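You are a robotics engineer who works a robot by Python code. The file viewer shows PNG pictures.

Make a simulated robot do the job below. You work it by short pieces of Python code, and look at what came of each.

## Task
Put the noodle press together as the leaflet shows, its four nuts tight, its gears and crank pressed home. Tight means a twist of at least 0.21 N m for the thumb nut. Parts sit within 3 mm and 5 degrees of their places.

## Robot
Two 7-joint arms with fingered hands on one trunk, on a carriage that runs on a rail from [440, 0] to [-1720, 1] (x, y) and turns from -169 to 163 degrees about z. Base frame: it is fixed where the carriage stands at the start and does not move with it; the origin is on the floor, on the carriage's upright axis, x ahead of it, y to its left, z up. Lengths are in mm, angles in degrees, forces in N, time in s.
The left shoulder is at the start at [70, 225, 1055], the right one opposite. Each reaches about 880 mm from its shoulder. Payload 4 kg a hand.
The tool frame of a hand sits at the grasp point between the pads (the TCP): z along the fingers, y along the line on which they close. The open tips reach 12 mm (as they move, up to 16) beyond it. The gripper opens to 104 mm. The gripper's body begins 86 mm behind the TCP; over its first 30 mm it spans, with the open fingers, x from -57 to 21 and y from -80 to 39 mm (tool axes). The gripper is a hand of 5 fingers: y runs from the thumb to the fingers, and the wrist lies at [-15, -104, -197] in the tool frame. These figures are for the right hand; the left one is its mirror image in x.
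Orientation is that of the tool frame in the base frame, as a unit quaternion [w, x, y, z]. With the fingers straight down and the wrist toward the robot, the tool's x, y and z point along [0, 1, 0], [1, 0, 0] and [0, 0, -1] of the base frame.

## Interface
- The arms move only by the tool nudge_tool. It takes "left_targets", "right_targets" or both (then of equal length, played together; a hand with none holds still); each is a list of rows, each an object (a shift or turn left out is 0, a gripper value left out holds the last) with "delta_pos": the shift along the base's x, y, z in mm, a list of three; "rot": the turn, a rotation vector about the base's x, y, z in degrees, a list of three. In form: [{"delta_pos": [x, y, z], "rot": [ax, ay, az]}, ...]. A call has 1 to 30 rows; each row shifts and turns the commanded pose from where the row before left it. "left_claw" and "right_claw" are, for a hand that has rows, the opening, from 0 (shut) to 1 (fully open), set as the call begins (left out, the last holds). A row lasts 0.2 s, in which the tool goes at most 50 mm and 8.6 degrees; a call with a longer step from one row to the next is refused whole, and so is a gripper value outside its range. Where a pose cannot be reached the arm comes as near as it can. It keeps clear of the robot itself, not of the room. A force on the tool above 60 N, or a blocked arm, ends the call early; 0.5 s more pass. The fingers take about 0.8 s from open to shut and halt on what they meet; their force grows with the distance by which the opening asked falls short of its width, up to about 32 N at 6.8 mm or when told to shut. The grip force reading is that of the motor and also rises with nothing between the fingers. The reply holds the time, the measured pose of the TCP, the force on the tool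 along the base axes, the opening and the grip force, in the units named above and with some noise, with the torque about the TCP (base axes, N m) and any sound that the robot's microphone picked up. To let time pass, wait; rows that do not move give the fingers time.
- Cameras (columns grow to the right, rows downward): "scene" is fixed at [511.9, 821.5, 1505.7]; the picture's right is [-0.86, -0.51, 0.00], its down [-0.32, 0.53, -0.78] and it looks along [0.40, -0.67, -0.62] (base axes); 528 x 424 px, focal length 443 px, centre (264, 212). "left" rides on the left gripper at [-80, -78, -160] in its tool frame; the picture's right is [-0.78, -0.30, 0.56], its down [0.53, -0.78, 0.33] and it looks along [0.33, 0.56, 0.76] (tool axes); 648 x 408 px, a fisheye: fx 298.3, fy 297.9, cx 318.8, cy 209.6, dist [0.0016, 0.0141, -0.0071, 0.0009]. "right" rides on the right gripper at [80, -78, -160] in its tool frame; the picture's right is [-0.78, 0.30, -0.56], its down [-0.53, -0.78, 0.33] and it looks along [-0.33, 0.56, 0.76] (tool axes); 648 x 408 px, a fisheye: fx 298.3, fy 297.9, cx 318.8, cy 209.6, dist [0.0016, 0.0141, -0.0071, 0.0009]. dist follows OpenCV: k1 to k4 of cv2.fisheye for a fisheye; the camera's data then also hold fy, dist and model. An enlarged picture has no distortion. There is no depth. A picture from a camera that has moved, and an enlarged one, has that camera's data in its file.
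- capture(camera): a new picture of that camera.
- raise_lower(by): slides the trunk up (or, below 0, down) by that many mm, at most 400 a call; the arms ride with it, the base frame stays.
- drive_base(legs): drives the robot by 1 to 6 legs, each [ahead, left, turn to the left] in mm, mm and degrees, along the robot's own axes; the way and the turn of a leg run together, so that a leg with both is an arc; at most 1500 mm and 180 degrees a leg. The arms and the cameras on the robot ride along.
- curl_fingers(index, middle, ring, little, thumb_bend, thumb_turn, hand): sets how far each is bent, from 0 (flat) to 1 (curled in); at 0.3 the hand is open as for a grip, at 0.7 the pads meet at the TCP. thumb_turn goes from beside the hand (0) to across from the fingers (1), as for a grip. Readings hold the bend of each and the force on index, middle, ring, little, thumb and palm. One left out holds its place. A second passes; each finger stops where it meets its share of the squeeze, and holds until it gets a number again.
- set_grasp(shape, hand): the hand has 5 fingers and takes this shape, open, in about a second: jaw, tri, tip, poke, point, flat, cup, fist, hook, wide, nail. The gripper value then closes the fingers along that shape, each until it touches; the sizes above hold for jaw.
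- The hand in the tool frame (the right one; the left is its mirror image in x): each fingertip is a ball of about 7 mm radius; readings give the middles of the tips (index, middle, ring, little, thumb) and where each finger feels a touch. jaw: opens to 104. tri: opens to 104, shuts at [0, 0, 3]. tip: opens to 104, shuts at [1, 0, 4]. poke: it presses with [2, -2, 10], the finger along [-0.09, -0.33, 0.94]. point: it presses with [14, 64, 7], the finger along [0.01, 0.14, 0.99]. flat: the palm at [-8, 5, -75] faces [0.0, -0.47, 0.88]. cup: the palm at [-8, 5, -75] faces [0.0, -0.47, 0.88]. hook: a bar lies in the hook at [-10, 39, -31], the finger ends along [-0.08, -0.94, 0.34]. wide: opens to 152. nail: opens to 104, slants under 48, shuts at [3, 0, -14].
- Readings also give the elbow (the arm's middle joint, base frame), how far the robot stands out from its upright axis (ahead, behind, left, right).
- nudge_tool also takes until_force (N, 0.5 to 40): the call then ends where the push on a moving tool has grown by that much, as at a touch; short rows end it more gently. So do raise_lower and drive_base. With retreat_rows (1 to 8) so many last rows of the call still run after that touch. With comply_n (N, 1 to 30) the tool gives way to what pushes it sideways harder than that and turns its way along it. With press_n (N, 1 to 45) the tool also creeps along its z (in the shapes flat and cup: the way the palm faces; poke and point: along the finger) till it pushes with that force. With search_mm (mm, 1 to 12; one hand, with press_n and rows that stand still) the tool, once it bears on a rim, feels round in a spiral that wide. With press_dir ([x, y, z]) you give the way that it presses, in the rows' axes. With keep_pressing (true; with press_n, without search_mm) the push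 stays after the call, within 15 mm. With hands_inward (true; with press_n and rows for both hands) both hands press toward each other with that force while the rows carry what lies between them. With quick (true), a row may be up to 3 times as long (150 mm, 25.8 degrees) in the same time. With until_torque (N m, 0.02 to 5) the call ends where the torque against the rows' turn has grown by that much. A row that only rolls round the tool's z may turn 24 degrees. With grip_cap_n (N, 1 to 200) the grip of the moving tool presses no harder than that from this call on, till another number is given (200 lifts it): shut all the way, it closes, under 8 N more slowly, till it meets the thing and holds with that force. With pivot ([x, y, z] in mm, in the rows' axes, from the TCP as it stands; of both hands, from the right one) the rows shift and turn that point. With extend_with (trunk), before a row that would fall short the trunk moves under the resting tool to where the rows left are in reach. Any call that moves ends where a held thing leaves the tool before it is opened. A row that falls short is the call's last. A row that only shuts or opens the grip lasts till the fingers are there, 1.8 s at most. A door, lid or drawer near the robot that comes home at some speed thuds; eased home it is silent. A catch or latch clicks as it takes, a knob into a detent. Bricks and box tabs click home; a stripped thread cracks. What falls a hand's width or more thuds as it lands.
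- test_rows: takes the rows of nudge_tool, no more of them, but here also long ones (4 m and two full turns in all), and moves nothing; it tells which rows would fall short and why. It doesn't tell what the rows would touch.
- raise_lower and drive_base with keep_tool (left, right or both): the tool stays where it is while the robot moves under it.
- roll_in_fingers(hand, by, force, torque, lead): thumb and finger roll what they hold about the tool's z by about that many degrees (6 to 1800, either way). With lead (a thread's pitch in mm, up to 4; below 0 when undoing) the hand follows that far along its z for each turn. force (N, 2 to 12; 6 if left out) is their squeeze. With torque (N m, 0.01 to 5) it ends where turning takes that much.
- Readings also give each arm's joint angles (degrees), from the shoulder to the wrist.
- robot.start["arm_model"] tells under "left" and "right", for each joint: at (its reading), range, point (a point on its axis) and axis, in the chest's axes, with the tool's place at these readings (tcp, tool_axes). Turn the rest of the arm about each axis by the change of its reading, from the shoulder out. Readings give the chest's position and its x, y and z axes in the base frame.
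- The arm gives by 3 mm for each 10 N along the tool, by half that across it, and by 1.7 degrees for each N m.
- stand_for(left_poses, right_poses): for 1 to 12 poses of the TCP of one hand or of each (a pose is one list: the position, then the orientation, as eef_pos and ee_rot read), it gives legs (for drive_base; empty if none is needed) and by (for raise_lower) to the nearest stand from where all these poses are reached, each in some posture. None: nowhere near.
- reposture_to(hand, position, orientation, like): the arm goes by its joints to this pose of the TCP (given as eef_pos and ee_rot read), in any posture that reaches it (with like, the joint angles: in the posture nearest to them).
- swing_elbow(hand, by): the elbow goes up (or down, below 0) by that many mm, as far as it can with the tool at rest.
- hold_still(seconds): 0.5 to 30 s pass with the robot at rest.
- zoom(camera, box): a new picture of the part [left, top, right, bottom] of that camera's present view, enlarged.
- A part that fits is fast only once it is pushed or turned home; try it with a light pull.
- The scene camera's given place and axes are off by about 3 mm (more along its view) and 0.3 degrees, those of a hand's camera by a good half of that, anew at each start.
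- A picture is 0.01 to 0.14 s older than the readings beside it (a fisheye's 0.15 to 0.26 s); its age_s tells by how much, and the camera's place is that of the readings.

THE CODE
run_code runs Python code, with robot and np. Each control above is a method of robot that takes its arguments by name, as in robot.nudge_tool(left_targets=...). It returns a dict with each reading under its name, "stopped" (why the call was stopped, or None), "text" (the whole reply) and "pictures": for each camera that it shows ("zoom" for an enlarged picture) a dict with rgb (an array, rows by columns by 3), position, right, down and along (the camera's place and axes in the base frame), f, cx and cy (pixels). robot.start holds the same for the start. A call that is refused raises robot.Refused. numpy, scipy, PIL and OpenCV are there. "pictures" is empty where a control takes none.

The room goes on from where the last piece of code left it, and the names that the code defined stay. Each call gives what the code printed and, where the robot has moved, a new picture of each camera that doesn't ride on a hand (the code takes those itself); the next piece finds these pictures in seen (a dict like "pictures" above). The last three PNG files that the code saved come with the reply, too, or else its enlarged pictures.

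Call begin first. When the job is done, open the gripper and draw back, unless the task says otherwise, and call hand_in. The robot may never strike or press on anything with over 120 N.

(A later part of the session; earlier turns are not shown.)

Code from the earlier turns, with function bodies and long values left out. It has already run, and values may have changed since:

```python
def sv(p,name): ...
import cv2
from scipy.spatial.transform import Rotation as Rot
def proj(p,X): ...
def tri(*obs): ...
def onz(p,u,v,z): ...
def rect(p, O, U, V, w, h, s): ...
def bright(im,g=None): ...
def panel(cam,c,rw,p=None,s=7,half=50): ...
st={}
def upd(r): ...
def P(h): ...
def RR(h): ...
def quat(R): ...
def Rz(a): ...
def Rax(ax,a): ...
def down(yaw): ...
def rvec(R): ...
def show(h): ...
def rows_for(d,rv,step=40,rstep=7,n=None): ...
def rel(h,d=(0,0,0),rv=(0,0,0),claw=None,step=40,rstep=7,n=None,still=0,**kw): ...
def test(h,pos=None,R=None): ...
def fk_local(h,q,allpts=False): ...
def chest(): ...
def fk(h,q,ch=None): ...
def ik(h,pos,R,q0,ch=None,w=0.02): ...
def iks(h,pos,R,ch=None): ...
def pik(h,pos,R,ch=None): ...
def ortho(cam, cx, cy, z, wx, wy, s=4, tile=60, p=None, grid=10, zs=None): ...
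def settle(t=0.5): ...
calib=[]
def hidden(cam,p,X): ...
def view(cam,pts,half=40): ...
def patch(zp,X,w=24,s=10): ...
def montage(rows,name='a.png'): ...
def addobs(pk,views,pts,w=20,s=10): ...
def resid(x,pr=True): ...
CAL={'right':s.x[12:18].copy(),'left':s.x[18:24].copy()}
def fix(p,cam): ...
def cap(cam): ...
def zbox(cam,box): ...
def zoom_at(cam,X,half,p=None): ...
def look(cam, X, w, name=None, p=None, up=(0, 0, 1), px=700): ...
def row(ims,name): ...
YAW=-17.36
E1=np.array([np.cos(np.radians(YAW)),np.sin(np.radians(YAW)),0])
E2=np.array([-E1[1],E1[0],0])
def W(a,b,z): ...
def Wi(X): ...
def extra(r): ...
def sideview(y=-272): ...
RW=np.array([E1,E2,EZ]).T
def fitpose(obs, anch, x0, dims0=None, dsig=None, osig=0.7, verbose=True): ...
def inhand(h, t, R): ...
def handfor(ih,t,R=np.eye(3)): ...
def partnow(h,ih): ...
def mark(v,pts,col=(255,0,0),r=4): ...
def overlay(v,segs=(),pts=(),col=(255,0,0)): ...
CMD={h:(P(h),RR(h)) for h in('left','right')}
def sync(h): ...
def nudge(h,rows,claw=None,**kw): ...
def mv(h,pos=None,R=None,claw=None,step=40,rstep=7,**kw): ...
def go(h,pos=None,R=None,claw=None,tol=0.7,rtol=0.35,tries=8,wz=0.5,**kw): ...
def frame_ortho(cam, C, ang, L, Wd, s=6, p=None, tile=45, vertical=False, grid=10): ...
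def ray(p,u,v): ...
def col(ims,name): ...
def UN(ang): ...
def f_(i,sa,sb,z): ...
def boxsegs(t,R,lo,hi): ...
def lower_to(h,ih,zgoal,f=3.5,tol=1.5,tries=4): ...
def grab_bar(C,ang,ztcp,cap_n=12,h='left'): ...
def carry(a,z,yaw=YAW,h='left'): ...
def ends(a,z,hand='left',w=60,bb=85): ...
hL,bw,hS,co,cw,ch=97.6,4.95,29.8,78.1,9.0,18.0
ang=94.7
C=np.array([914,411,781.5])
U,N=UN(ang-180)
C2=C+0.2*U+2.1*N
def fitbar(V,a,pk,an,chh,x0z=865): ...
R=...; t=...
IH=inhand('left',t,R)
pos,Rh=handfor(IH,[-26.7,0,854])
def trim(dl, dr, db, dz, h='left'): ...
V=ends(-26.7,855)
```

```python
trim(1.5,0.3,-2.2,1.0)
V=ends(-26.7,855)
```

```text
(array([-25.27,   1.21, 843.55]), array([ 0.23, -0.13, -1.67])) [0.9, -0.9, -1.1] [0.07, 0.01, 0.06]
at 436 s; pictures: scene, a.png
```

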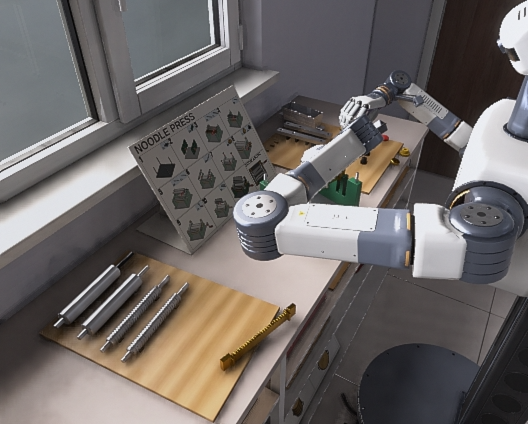

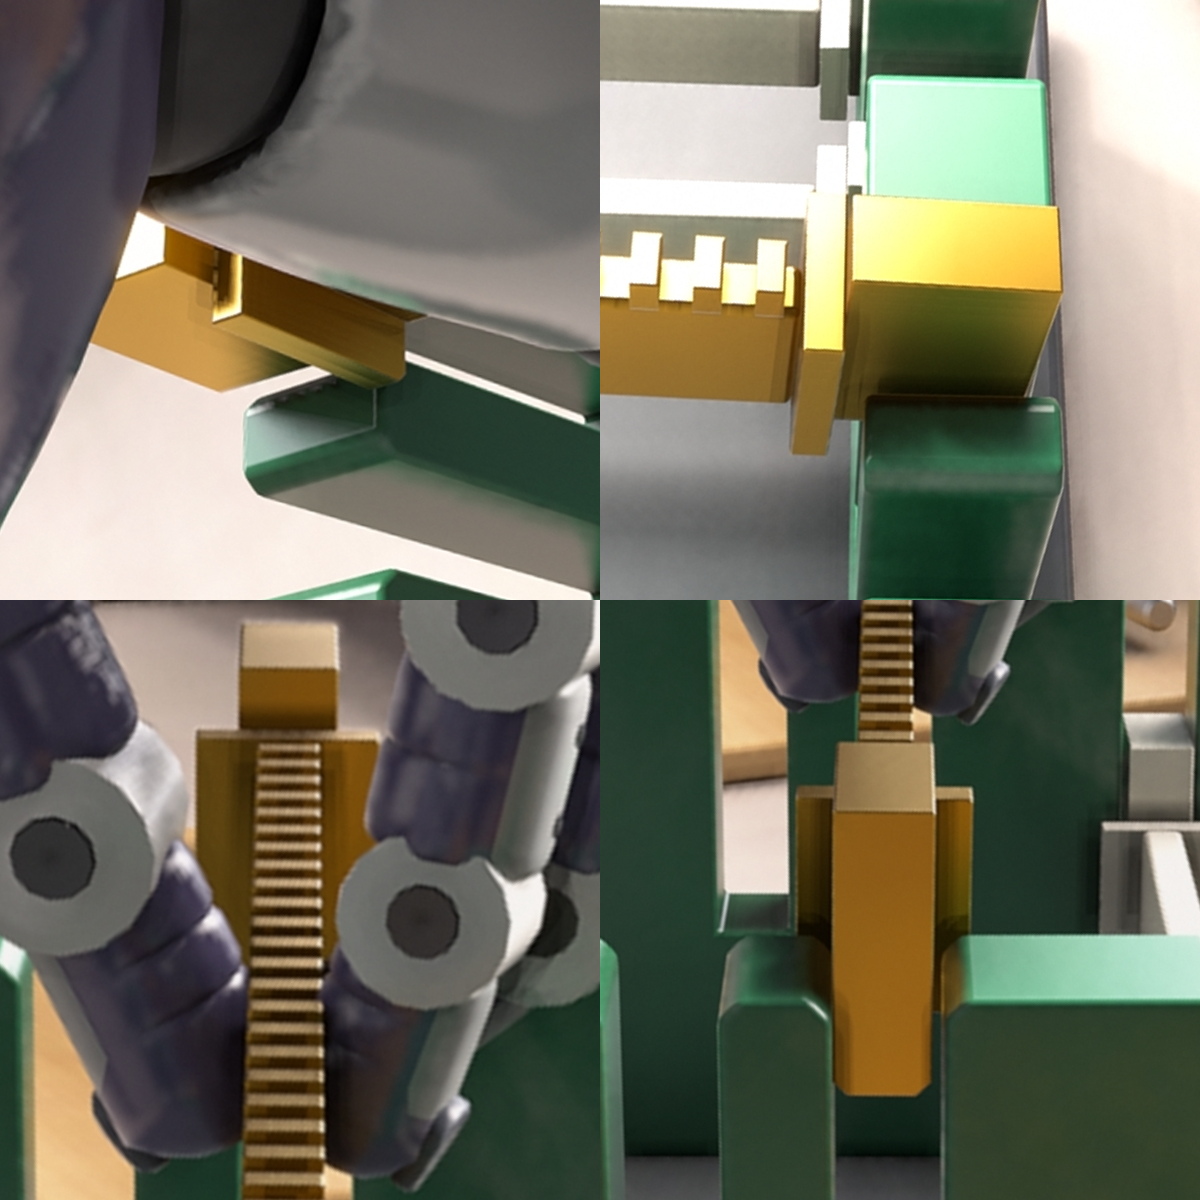

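```python
Xt=W(-10,-99.5,848);p0=cap('right');u,v=proj(p0,Xt);box=[int(u)-30,int(v)-30,int(u)+30,int(v)+30]
def g(zp): return cv2.cvtColor(zp['rgb'].astype(np.uint8),cv2.COLOR_RGB2GRAY).astype(np.float32)
def probe():
    zp=zbox('right',box);return zp
z0=probe();Pz=P('right');D=np.linalg.norm(Xt-z0['position']);win=cv2.createHanningWindow(g(z0).shape[::-1],cv2.CV_32F);print(z0['f'],D/z0['f'])
def rep(tag):
    z=probe();(dx,dy),c=cv2.phaseCorrelate(g(z0),g(z),win);pr_=proj(z,Xt)-proj(z0,Xt);k=D/z0['f']
    print(tag,'seen',np.array([dx,dy])*k,'pred from reading',pr_*k,'dP',P('right')-Pz)
for i in range(5):
    rel('right',[0,0,2],n=1);rel('right',[0,0,-2],n=1,still=3);rep('jiggle')
for i in range(4):
    rel('right',0.4*E1,n=1,still=3);rep('+0.4')
for i in range(4):
    rel('right',-0.4*E1,n=1,still=3);rep('-0.4')
```

```text
2417.3 0.12969795757485464
jiggle seen [-0.32 -0.16] pred from reading [-0.48 -0.03] dP [ 1.5  0.4 -1.3]
jiggle seen [-0.51 -0.52] pred from reading [-0.44 -0.26] dP [ 2.5 -0.8 -1.5]
jiggle seen [-0.49  0.21] pred from reading [0.09 0.52] dP [-0.1 -0.9 -1.5]
jiggle seen [-0.65 -0.08] pred from reading [-0.18  0.15] dP [ 0.8 -1.7 -0.6]
jiggle seen [-0.61  0.06] pred from reading [-0.27  0.38] dP [ 2.2 -0.9 -0.9]
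+0.4 seen [-0.78  0.22] pred from reading [-0.35  0.5 ] dP [ 2.2 -0.9 -0.8]
+0.4 seen [-0.78  0.2 ] pred from reading [-0.34  0.5 ] dP [ 2.2 -0.9 -0.8]
+0.4 seen [-1.7  -0.05] pred from reading [-1.21 -0.94] dP [ 2.5 -0.6 -0.9]
+0.4 seen [-2.34 -0.85] pred from reading [-3.04 -1.01] dP [ 2.6 -1.6  0.8]
-0.4 seen [-1.72 -0.42] pred from reading [-2.26 -0.36] dP [ 2.3 -1.6 -1.1]
-0.4 seen [-0.83 -0.26] pred from reading [-0.47 -0.32] dP [ 2.5  0.3 -0.2]
-0.4 seen [-1.14 -0.33] pred from reading [-0.6  -0.43] dP [ 2.6  0.3 -0.1]
-0.4 seen [0.12 0.23] pred from reading [ 1.08 -0.66] dP [ 0.6 -0.1 -1.9]
at 450 s; pictures: scene, 1275_zoom.png, 1277_zoom.png, 1279_zoom.png
```

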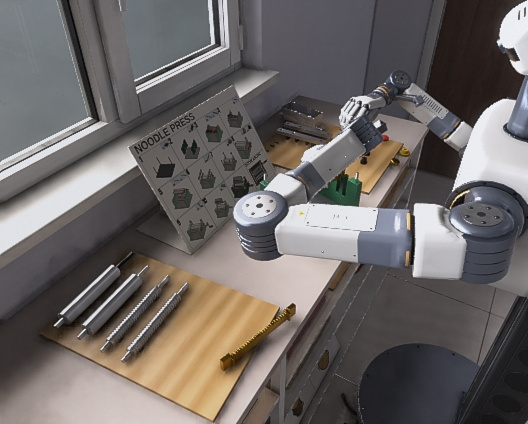

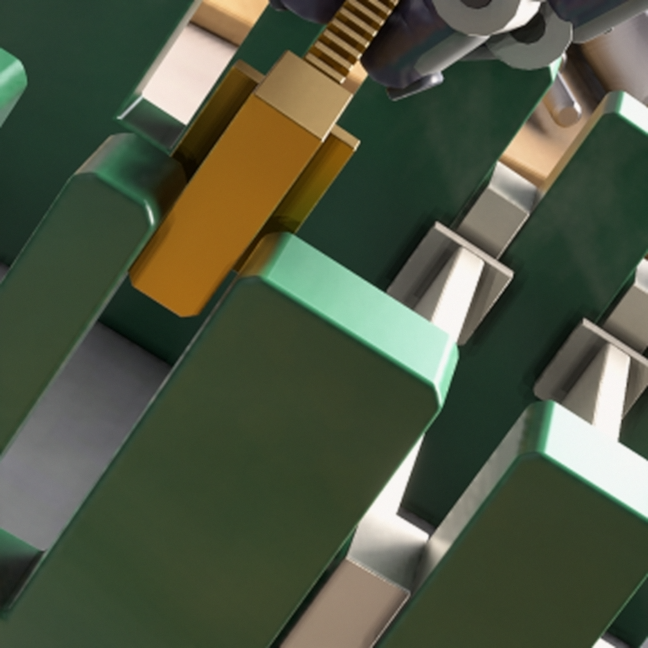

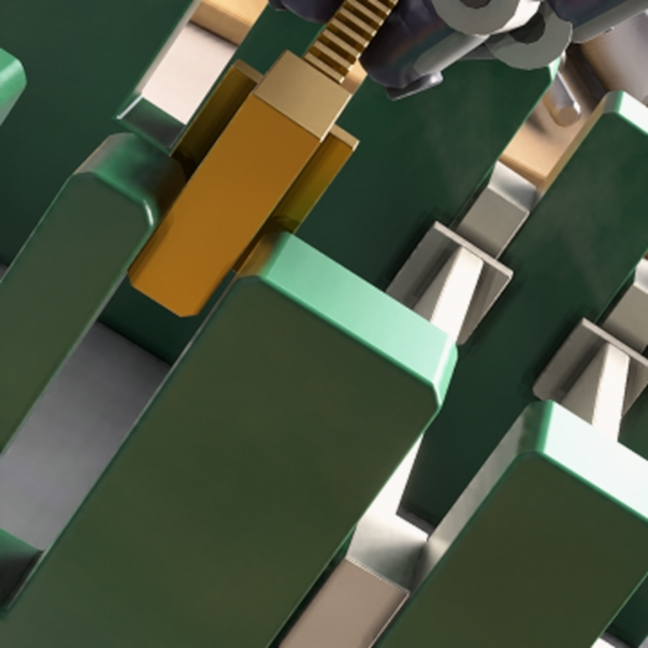

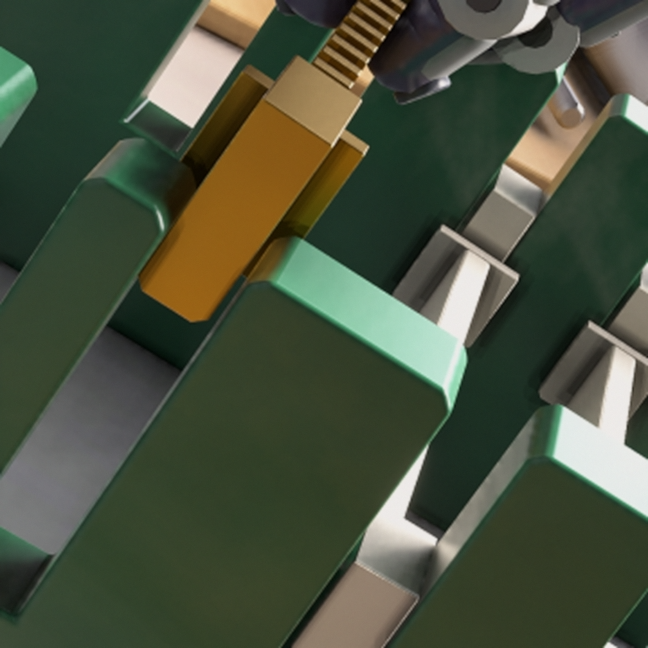

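```python
CT={}
for h in('left','right'):
    ds=[d for d in calib if d['cam']==h]
    ts=np.array([d['R'].T@(d['p']['position']-d['tcp']) for d in ds]);Rs=Rot.from_matrix([d['R'].T@np.array([d['p']['right'],d['p']['down'],d['p']['along']]).T for d in ds])
    print(h,ts.mean(0),ts.std(0),Rs.mean().as_matrix().T)
    nom=np.array([-80 if h=='left' else 80,-78,-160.]);CT[h]=((ts.mean(0)+nom)/2,Rs.mean().as_matrix())
def fix(p,cam):
    if cam=='scene' or p.get('fixed'): return p
    p=dict(p);Rc=np.array([p['right'],p['down'],p['along']]).T;k=CAL[cam];c=np.array(p['position'],float)
    c2=CMD[cam][0]+CMD[cam][1]@CT[cam][0];R2=CMD[cam][1]@CT[cam][1];dr=rvec(R2@Rc.T)
    if np.linalg.norm(c2-c)<3.2 and np.linalg.norm(dr)<0.6 and np.linalg.norm(st[cam+'_wrist_force'])<4:
        c=c+0.7*(c2-c);Rc=Rot.from_rotvec(np.radians(0.7*dr)).as_matrix()@Rc
    p['position']=c+Rc@k[:3];Rn=Rc@Rot.from_rotvec(np.radians(k[3:])).as_matrix()
    p['right'],p['down'],p['along']=Rn.T;p['fixed']=True;p['cam']=cam
    p['tcp'],p['R']=CMD[cam];return p
GAIN={'left':0.3,'right':0.3}
def sync(h): CMD[h]=(P(h),RR(h));GAIN[h]=0.5
def nudge(h,rows,claw=None,**kw):
    a={h+'_targets':rows}
    if claw is not None: a[h+'_claw']=float(claw)
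    old=P(h)
    r=upd(robot.nudge_tool(**a,**kw)); extra(r)
    p,R=CMD[h];p=p.copy();path=[(p,R)]
    for w in rows:
        p=p+np.array(w.get('delta_pos',[0,0,0]));R=Rot.from_rotvec(np.radians(w.get('rot',[0,0,0]))).as_matrix()@R;path.append((p,R))
    if 'out of reach' in r['text'] or any(k in kw for k in('comply_n','pivot','search_mm','until_torque','extend_with')): sync(h)
    elif r['stopped']:
        d=p-path[0][0];L=np.linalg.norm(d)
        if 'until_force' in kw and L>1e-6 and np.linalg.norm(rvec(R@path[0][1].T))<1e-3 and 'as much as was asked' in r['stopped']:
            CMD[h]=(path[0][0]+d/L*((P(h)-path[0][0])@d/L),R)
        else: sync(h)
    elif 'press_n' in kw:
        d=np.array(kw.get('press_dir',R[:,2]),float);d/=np.linalg.norm(d);CMD[h]=(p+d*((P(h)-p)@d),R)
    else:
        if np.linalg.norm(p-P(h))>12: sync(h)
        else:
            if np.linalg.norm(st[h+'_wrist_force'])<3.5 and np.linalg.norm(P(h)-old)>5:
                k=GAIN[h];GAIN[h]=max(0.15,k/(1+k));p=p+k*(P(h)-p);R=Rot.from_rotvec(np.radians(k*rvec(RR(h)@R.T))).as_matrix()@R
            CMD[h]=(p,R)
    return r
def go(h,pos=None,R=None,claw=None,**kw):
    for k in('tries','tol','rtol','wz'): kw.pop(k,None)
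    return mv(h,pos,R,claw,still=2,**kw)
def inhand(h,t,R): p,Rh=CMD[h];return Rh.T@(W(*t)-p),Rh.T@RW@R
def partnow(h,ih):
    p,Rh=CMD[h];return Wi(p+Rh@ih[0]),rvec(RW.T@Rh@ih[1])
def trim(dl,dr,db,dz,h='left',**kw):
    rel(h,(dl+dr)/2*E1+db*E2+[0,0,dz],[0,0,-np.degrees((dl-dr)/180)],n=4,still=2,**kw);print(partnow(h,IH),st[h+'_wrist_force'],st[h+'_torque'])
trim(1.2,0.6,-1.2,2.5)
V=ends(-26.7,855)
```

```text
left [ -80.01  -77.65 -158.29] [0.87 0.84 1.07] [[-0.78 -0.3   0.56]
 [ 0.53 -0.78  0.33]
 [ 0.33  0.56  0.76]]
right [  79.96  -77.49 -160.12] [0.81 0.88 0.69] [[-0.78  0.3  -0.56]
 [-0.53 -0.78  0.33]
 [-0.33  0.56  0.76]]
(array([-25.64,  -2.2 , 847.65]), array([ 0.02,  0.01, -1.68])) [0.1, -1.4, -2.2] [0.0, -0.01, 0.07]
at 452 s; pictures: scene, a.png
```

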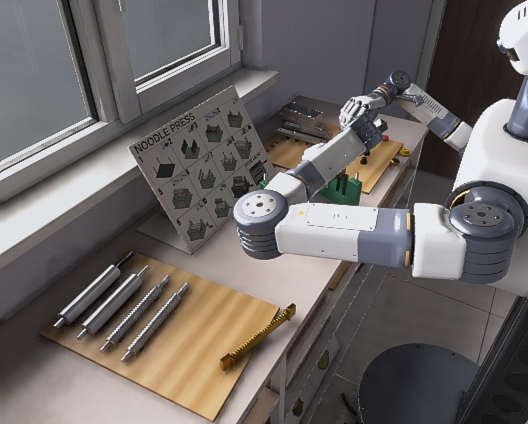

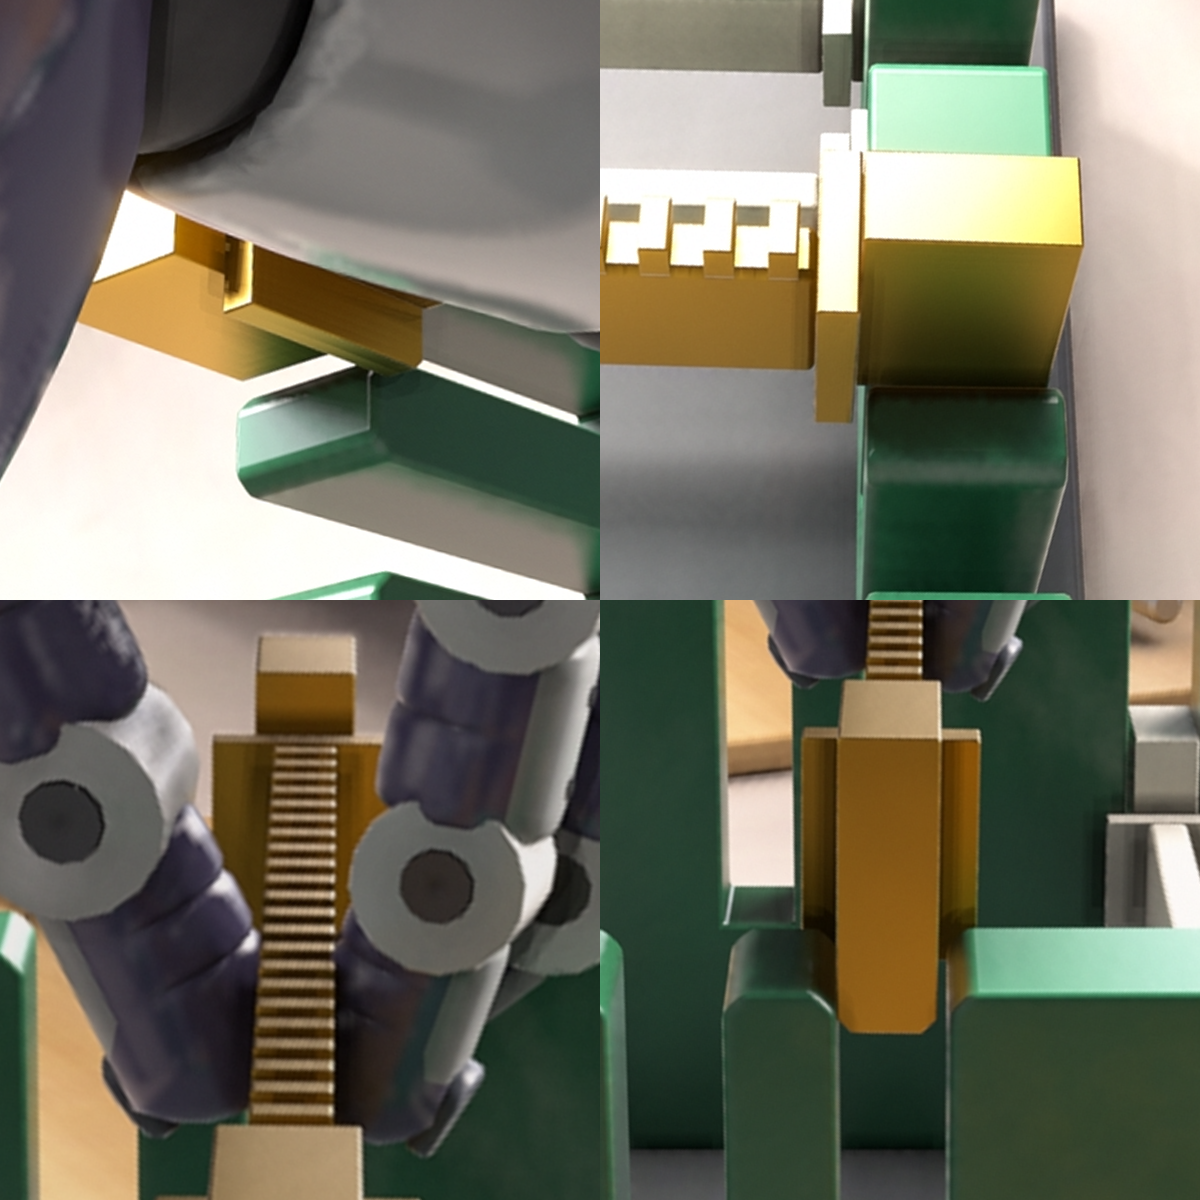

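```python
trim(0,0.2,0,-6)
V=ends(-26.7,850)
def lower_to(h,ih,zgoal,f=3.5,tol=1.5,tries=4):
    zz=lambda:Wi(P(h)+RR(h)@ih[0])[2]
    for k in range(tries):
        z=zz()
        if z<zgoal+tol and k>0: break
        if z>zgoal+8:
            r=rel(h,[0,0,zgoal+4-z],step=4,until_force=f)
            if not r['stopped']: r=rel(h,[0,0,-10],step=1.5,until_force=f)
        else: r=rel(h,[0,0,zgoal-6-z],step=1.5,until_force=f)
        settle();print(partnow(h,ih),zz(),st[h+'_wrist_force'],st[h+'_torque'])
        if zz()>z-2: break
    return zz()
```

```text
(array([-25.55,  -1.96, 841.29]), array([-0.02,  0.  , -1.76])) [-0.1, -0.3, -1.5] [0.02, 0.01, 0.0]
at 453 s; pictures: scene, a.png
```

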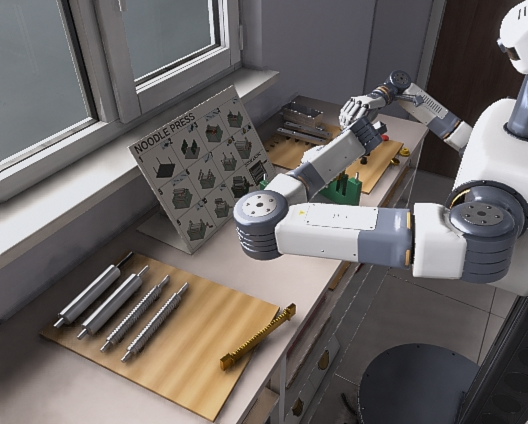

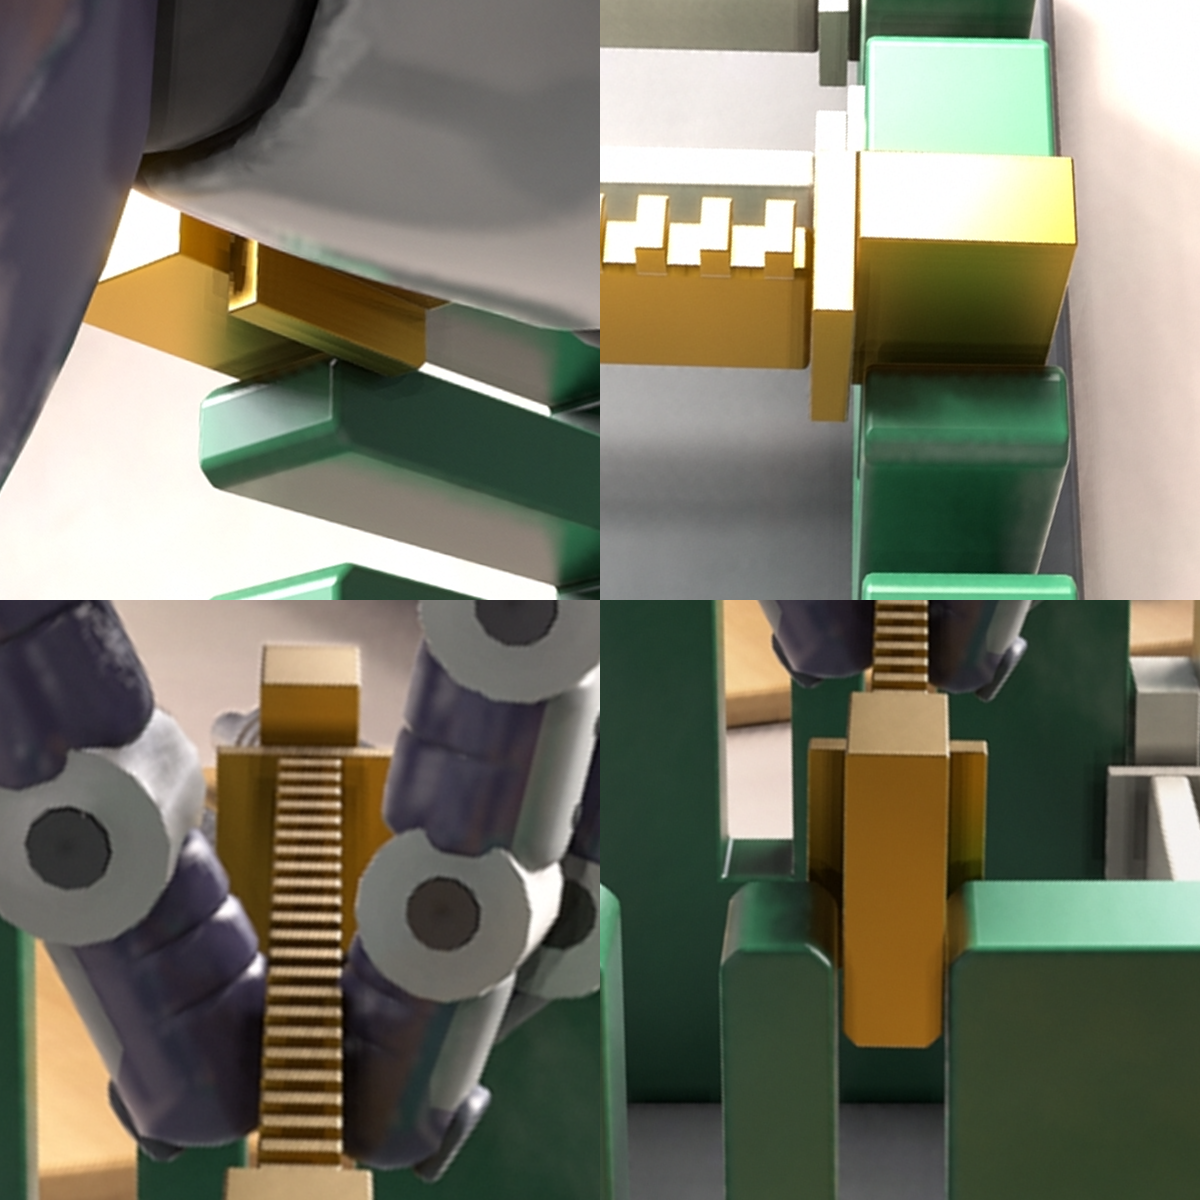

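```python
trim(-0.4,0,0.5,-4)
lower_to('left',IH,793.4,f=4)
V=ends(-26.7,812,w=80)
```

```text
(array([-25.75,  -1.46, 837.29]), array([-0.02,  0.  , -1.64])) [0.3, 0.7, -2.1] [-0.01, 0.03, 0.01]
  >> stopped in row 6 (left hand): the force on the tool changed by as much as was asked; the commanded pose now lies on the row's line, as far along as the tool got
(array([-25.87,  -1.42, 793.55]), array([-0.02, -0.02, -1.61])) 793.5550528016965 [-0.5, -0.5, -1.9] [-0.02, 0.0, 0.02]
at 459 s; pictures: scene, a.png
```

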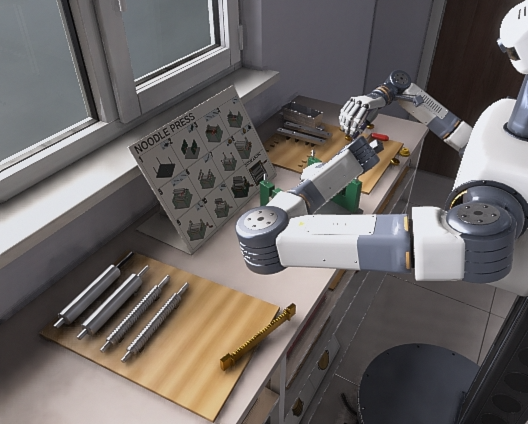

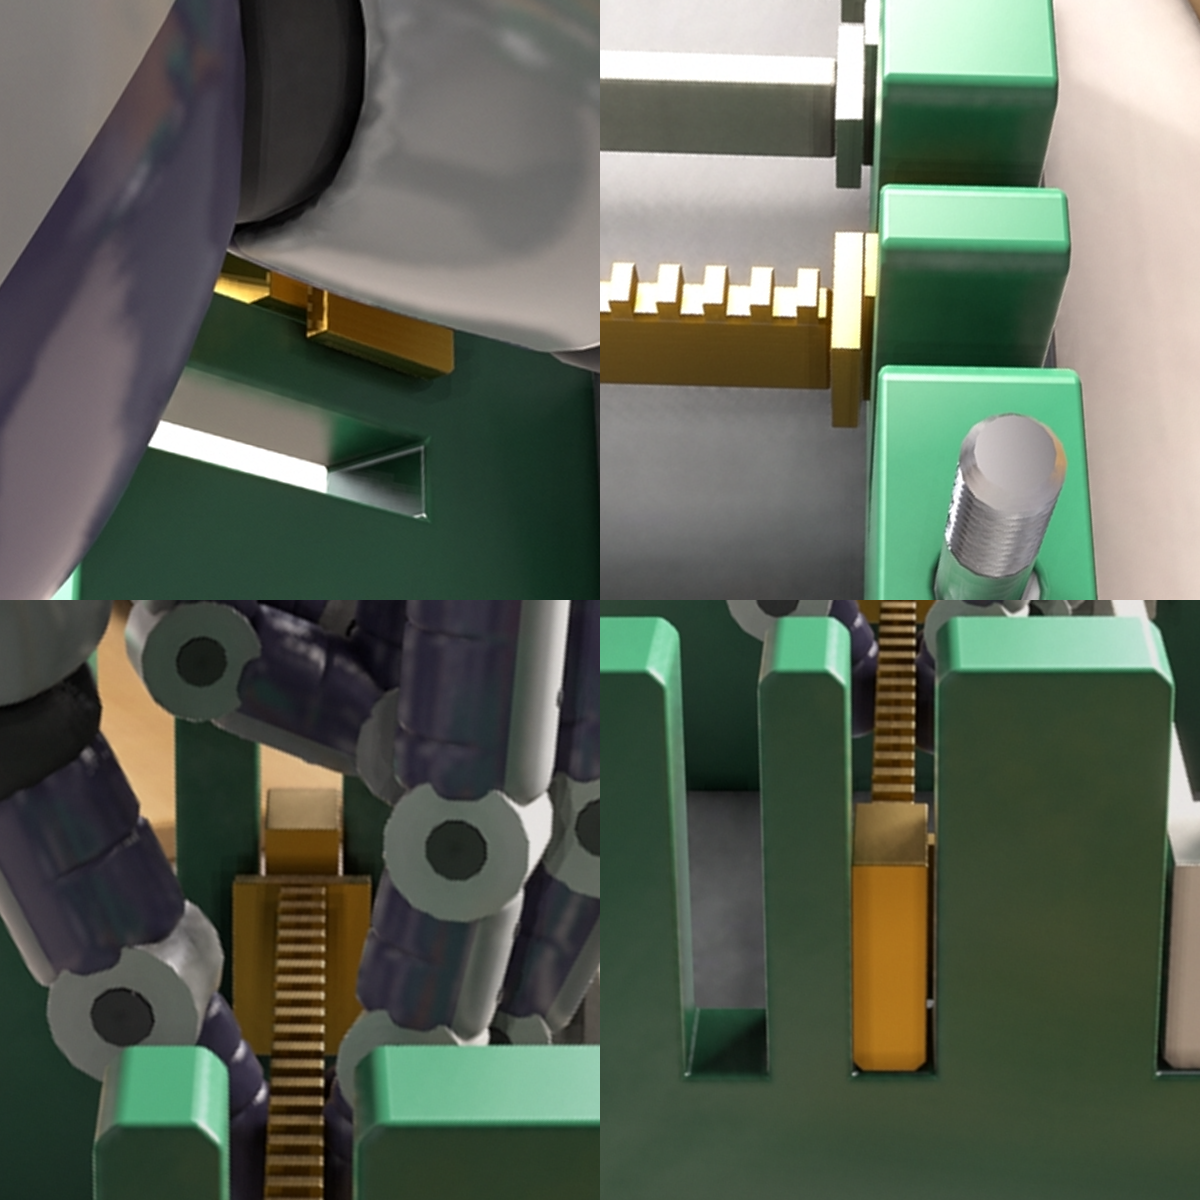

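```python
rel('left',claw=0.14,still=4)
rel('left',[0,0,110],step=20)
mv('left',[850,250,920],down(-15),step=35)
ang=74.3;C=np.array([801.7,358,778.])
go('left',[C[0],C[1],870],down(ang-90),claw=0.25,step=35);settle()
p=cap('left');a=frame_ortho('left',C,ang-180,220,44,p=p)
go('left',[C[0],C[1],806]);settle();show('left');print(st['left_joint angles'],st['left_elbow'],CMD['left'][0])
p=cap('left');b=frame_ortho('left',C,ang-180,220,44,p=p)
col([a,b],'b.png')
```

```text
left t 468.1 pos [801.3 357.8 804.9] y [ 0.96 -0.27  0.  ] z [ 0. -0. -1.] F [0.0, -0.7, 0.8] T [0.02, -0.01, -0.01] gap 24.4 grip 0.2 ff [0.0, 0.0, 0.1, 0.1, 0.0, 0.1] stop None
[60.4, 103.7, -77.3, 136.8, 64.7, -39.8, 29.6] [439.1, 557.4, 1095.5] [801.64 357.95 805.79]
at 468 s; pictures: scene, b.png
```

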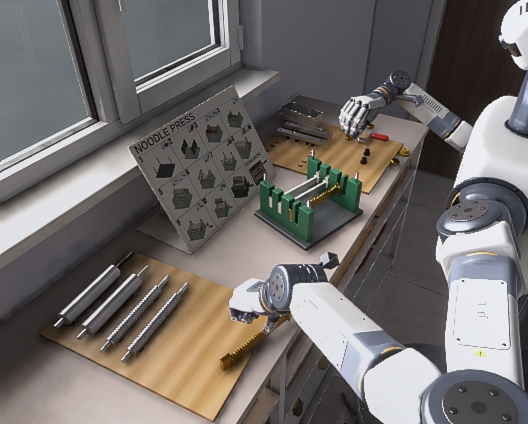

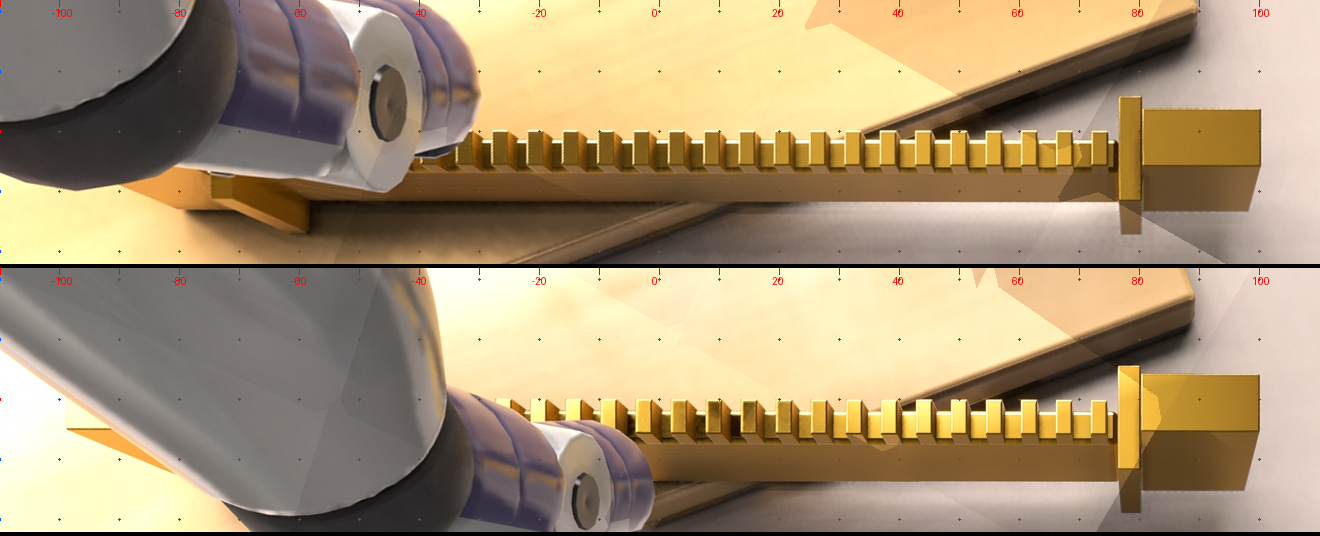

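```python
U,N=UN(ang-180);C2=C+2.1*U-2.0*N
grab_bar(C2,ang,771,cap_n=15)
carry(-48.7,883,YAW+1)
V=ends(-48.7,865)
```

```text
left t 470.8 pos [799.7 356.5 770. ] y [ 0.96 -0.27  0.  ] z [ 0. -0. -1.] F [0.1, 0.2, 1.0] T [-0.02, 0.02, 0.02] gap 24.4 grip 0.0 ff [0.0, 0.0, 0.1, 0.1, 0.1, 0.0] stop None
left t 472.8 pos [799.9 356.5 769.9] y [ 0.96 -0.27  0.  ] z [ 0. -0. -1.] F [-0.6, -0.2, -0.8] T [-0.03, 0.0, -0.03] gap 0.9 grip 15.1 ff [7.9, 6.7, 0.0, 0.1, 14.5, 0.1] stop None
[[-9.3, 6.7, 4.1], [8.8, 7.6, 4.0], [25.1, -6.9, -63.0], [35.4, -6.8, -68.5], [0.5, -8.7, 3.1]]
left t 474.0 pos [797.7 357.1 790.7] y [ 0.96 -0.27  0.  ] z [ 0. -0. -1.] F [0.8, -0.1, -2.4] T [-0.01, -0.03, 0.0] gap 1.0 grip 14.5 ff [8.0, 6.8, 0.1, 0.1, 14.7, 0.0] stop None
left t 481.9 pos [853.6 -52.3 882.9] y [ 0.96 -0.29  0.  ] z [ 0.  0. -1.] F [0.0, -0.7, -2.5] T [0.03, -0.02, -0.01] gap 0.0 grip 15.4 ff [7.7, 6.7, 0.1, 0.0, 14.4, 0.1] stop None
[[-9.9, 5.8, 3.6], [8.9, 8.0, 3.8], [24.9, -4.3, -65.5], [36.9, -4.9, -70.9], [-0.6, -9.4, 3.8]]
at 482 s; pictures: scene, a.png
```

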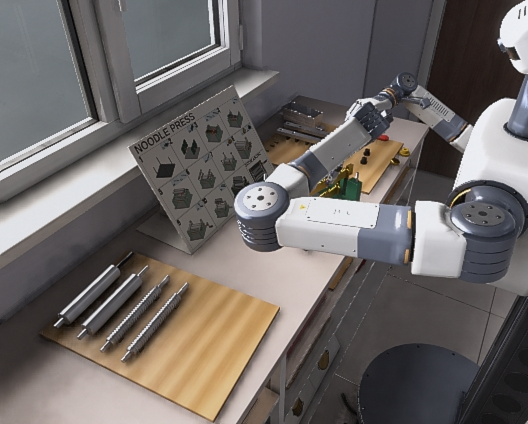

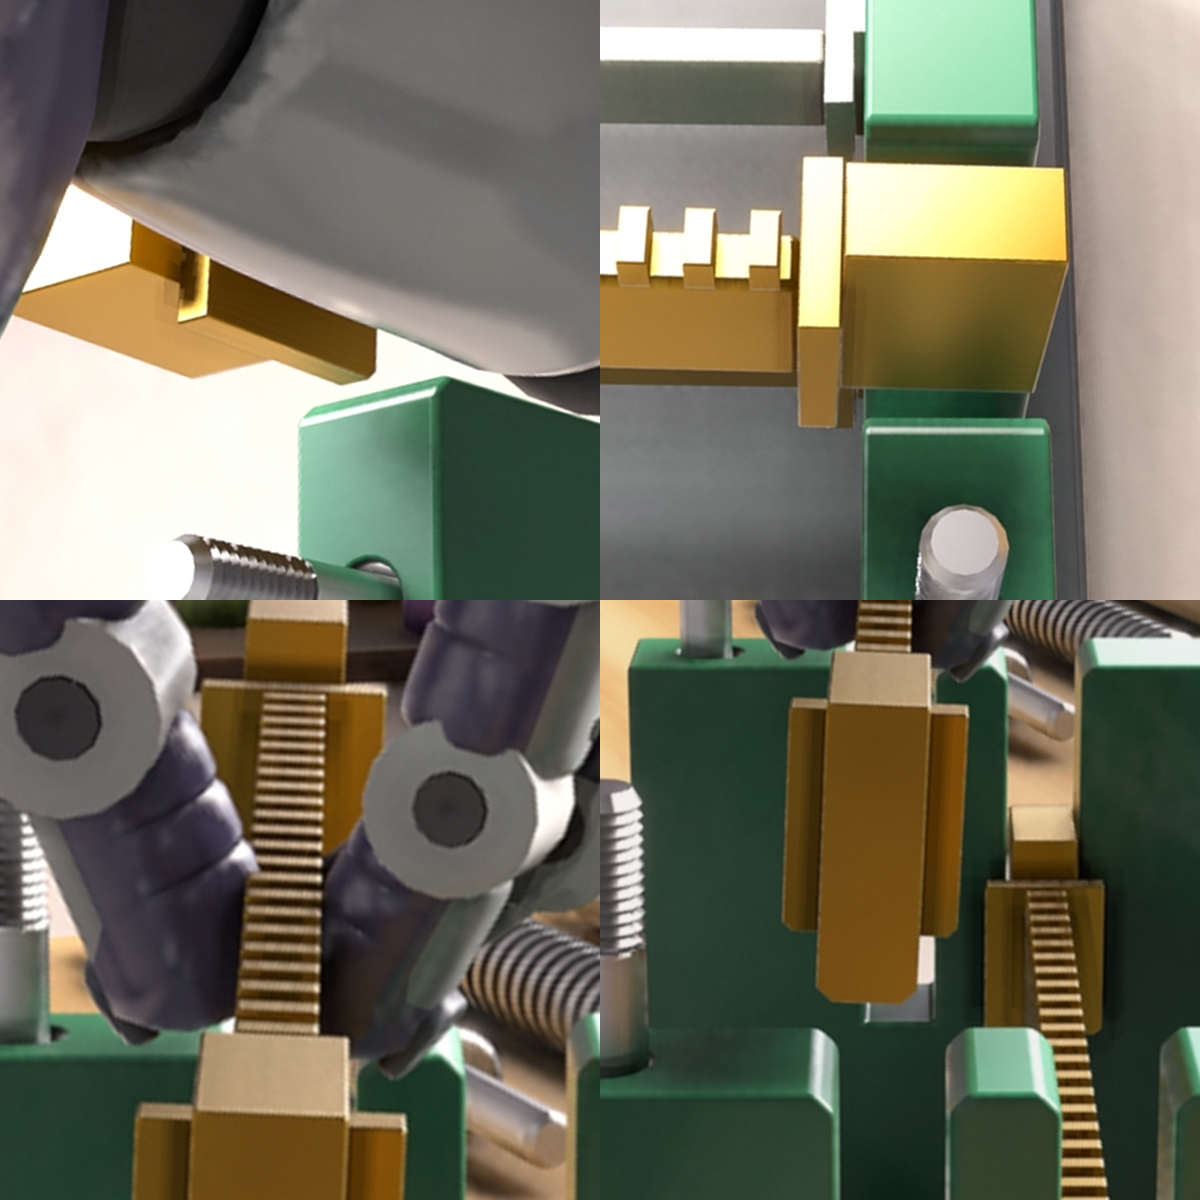

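```python
t,R=fitbar(V,-48.7,{'0tni':(131,261),'0bno':(193,379),'0c':(178,322),'1tno':(466,262),'1tni':(246,255),'1tfo':(463,169),'1bno':(433,391),'1c':(240,327),'2n':(247,17),'2f':(346,20),'2c':(204,79),'3n':(229,103),'3f':(330,106),'3b':(267,403)},
 {'0':(443,377),'1i':(264,419),'1o':(448,420),'3n':(239,505),'3f':(346,505),'3b':(300,422)},25.5)
IH=inhand('left',t,R)
pos,Rh=handfor(IH,[-48.7,-0.8,854]);go('left',pos,Rh,step=4,rstep=1.5);print(partnow('left',IH))
V=ends(-48.7,860)
```

```text
pose [-50.11   0.37 861.25   1.85   1.63  -0.56] dims [] off ['L', 'R'] [ 1.41  0.84 -1.67  0.29 -0.55 -0.2 ] res [0.59 0.48 0.94 0.34 0.46 0.3  0.05 0.39 0.61 0.65 1.32 0.31 0.15 0.37 0.6  0.44 0.51 0.23 0.6  0.94]
ends [-49.19  90.32 864.14] [-51.03 -89.58 858.36] tcp [-49.15  -0.02 882.9 ]
(array([-48.7 ,  -0.89, 853.92]), array([-0.01,  0.05, -0.04]))
at 483 s; pictures: scene, a.png
```

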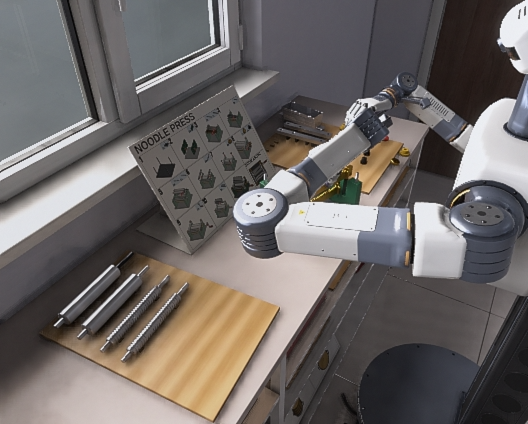

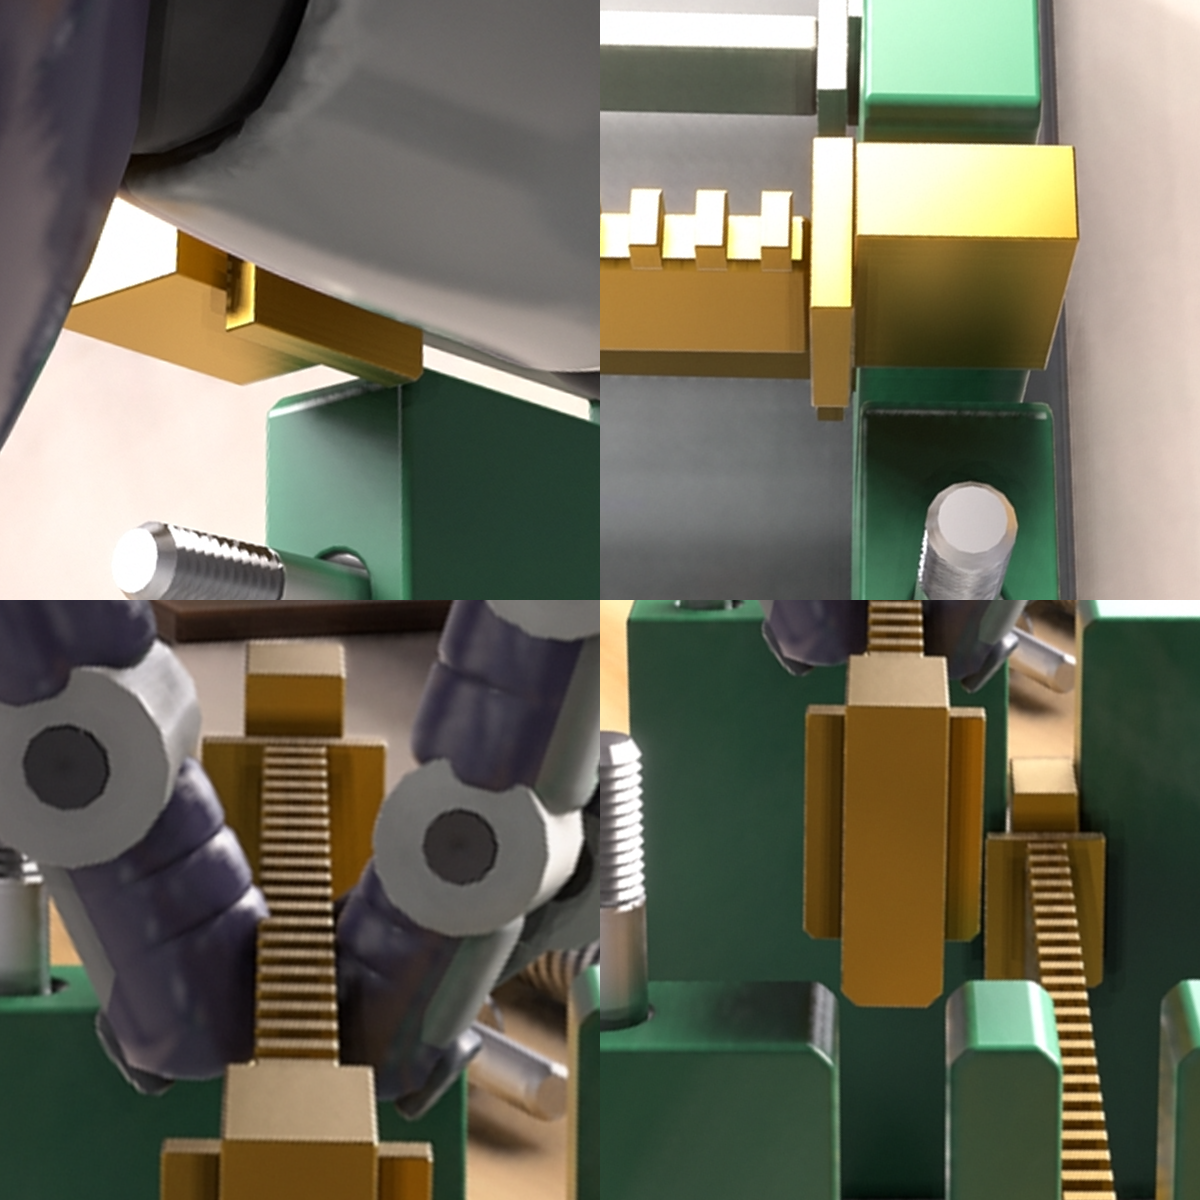

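```python
trim(1.1,0,0.3,0)
trim(0,0,0,-11)
V=ends(-48.7,850)
```

```text
(array([-48.15,  -0.59, 853.92]), array([-0.01,  0.05, -0.39])) [0.4, -0.1, -2.5] [0.01, -0.02, 0.01]
(array([-48.23,  -0.63, 842.87]), array([-0.01,  0.08, -0.34])) [-0.9, -0.1, -1.8] [0.02, -0.02, -0.01]
at 485 s; pictures: scene, a.png
```

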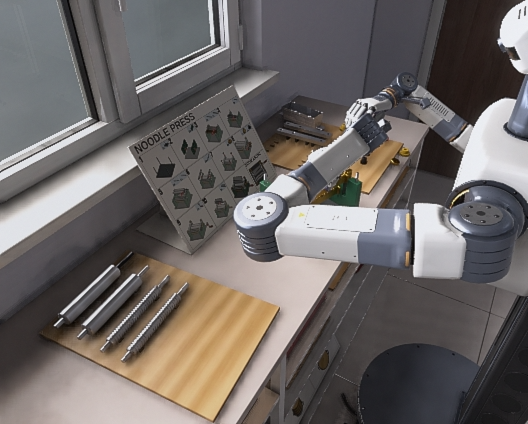

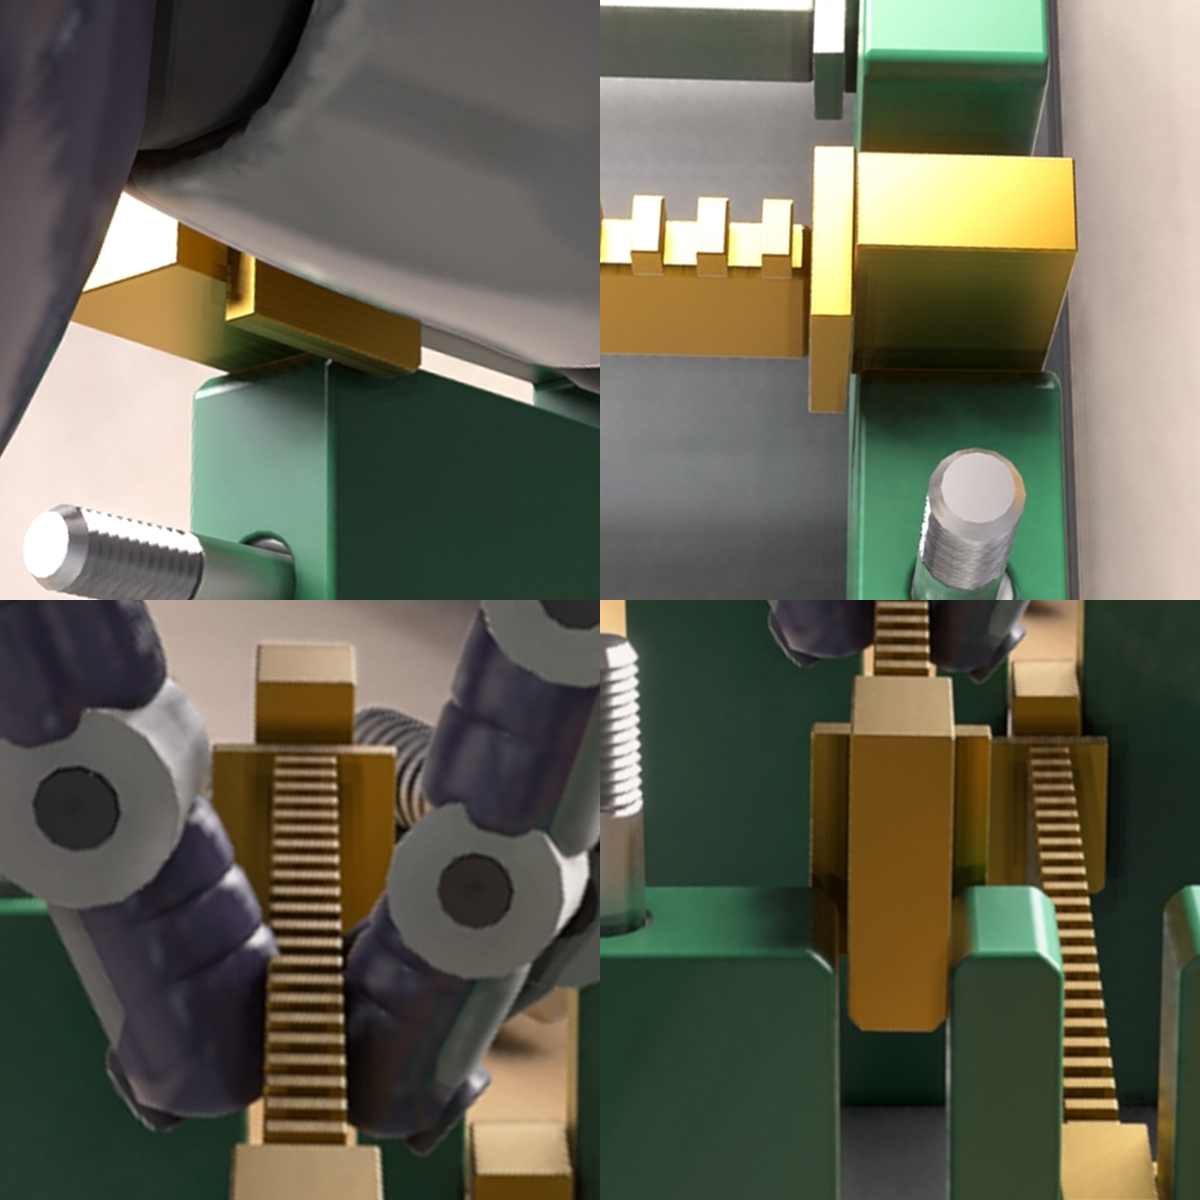

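```python
trim(0,-0.3,0.4,-4)
lower_to('left',IH,793.4,f=4)
V=ends(-48.7,812,w=80)
```

```text
(array([-48.38,  -0.23, 838.87]), array([-0.01,  0.08, -0.44])) [-0.9, -0.5, -3.0] [-0.02, -0.01, -0.03]
  >> stopped in row 11 (left hand): the force on the tool changed by as much as was asked; the commanded pose now lies on the row's line, as far along as the tool got
(array([-48.38,  -0.23, 800.89]), array([-0.01,  0.08, -0.44])) 800.8919701638924 [0.5, -0.8, -0.9] [0.0, 0.03, 0.06]
  >> stopped in row 3 (left hand): the force on the tool changed by as much as was asked; the commanded pose now lies on the row's line, as far along as the tool got
(array([-48.38,  -0.23, 800.99]), array([-0.01,  0.08, -0.44])) 800.889578886716 [-0.9, -0.3, -0.3] [0.01, -0.03, -0.06]
at 492 s; pictures: scene, a.png
```

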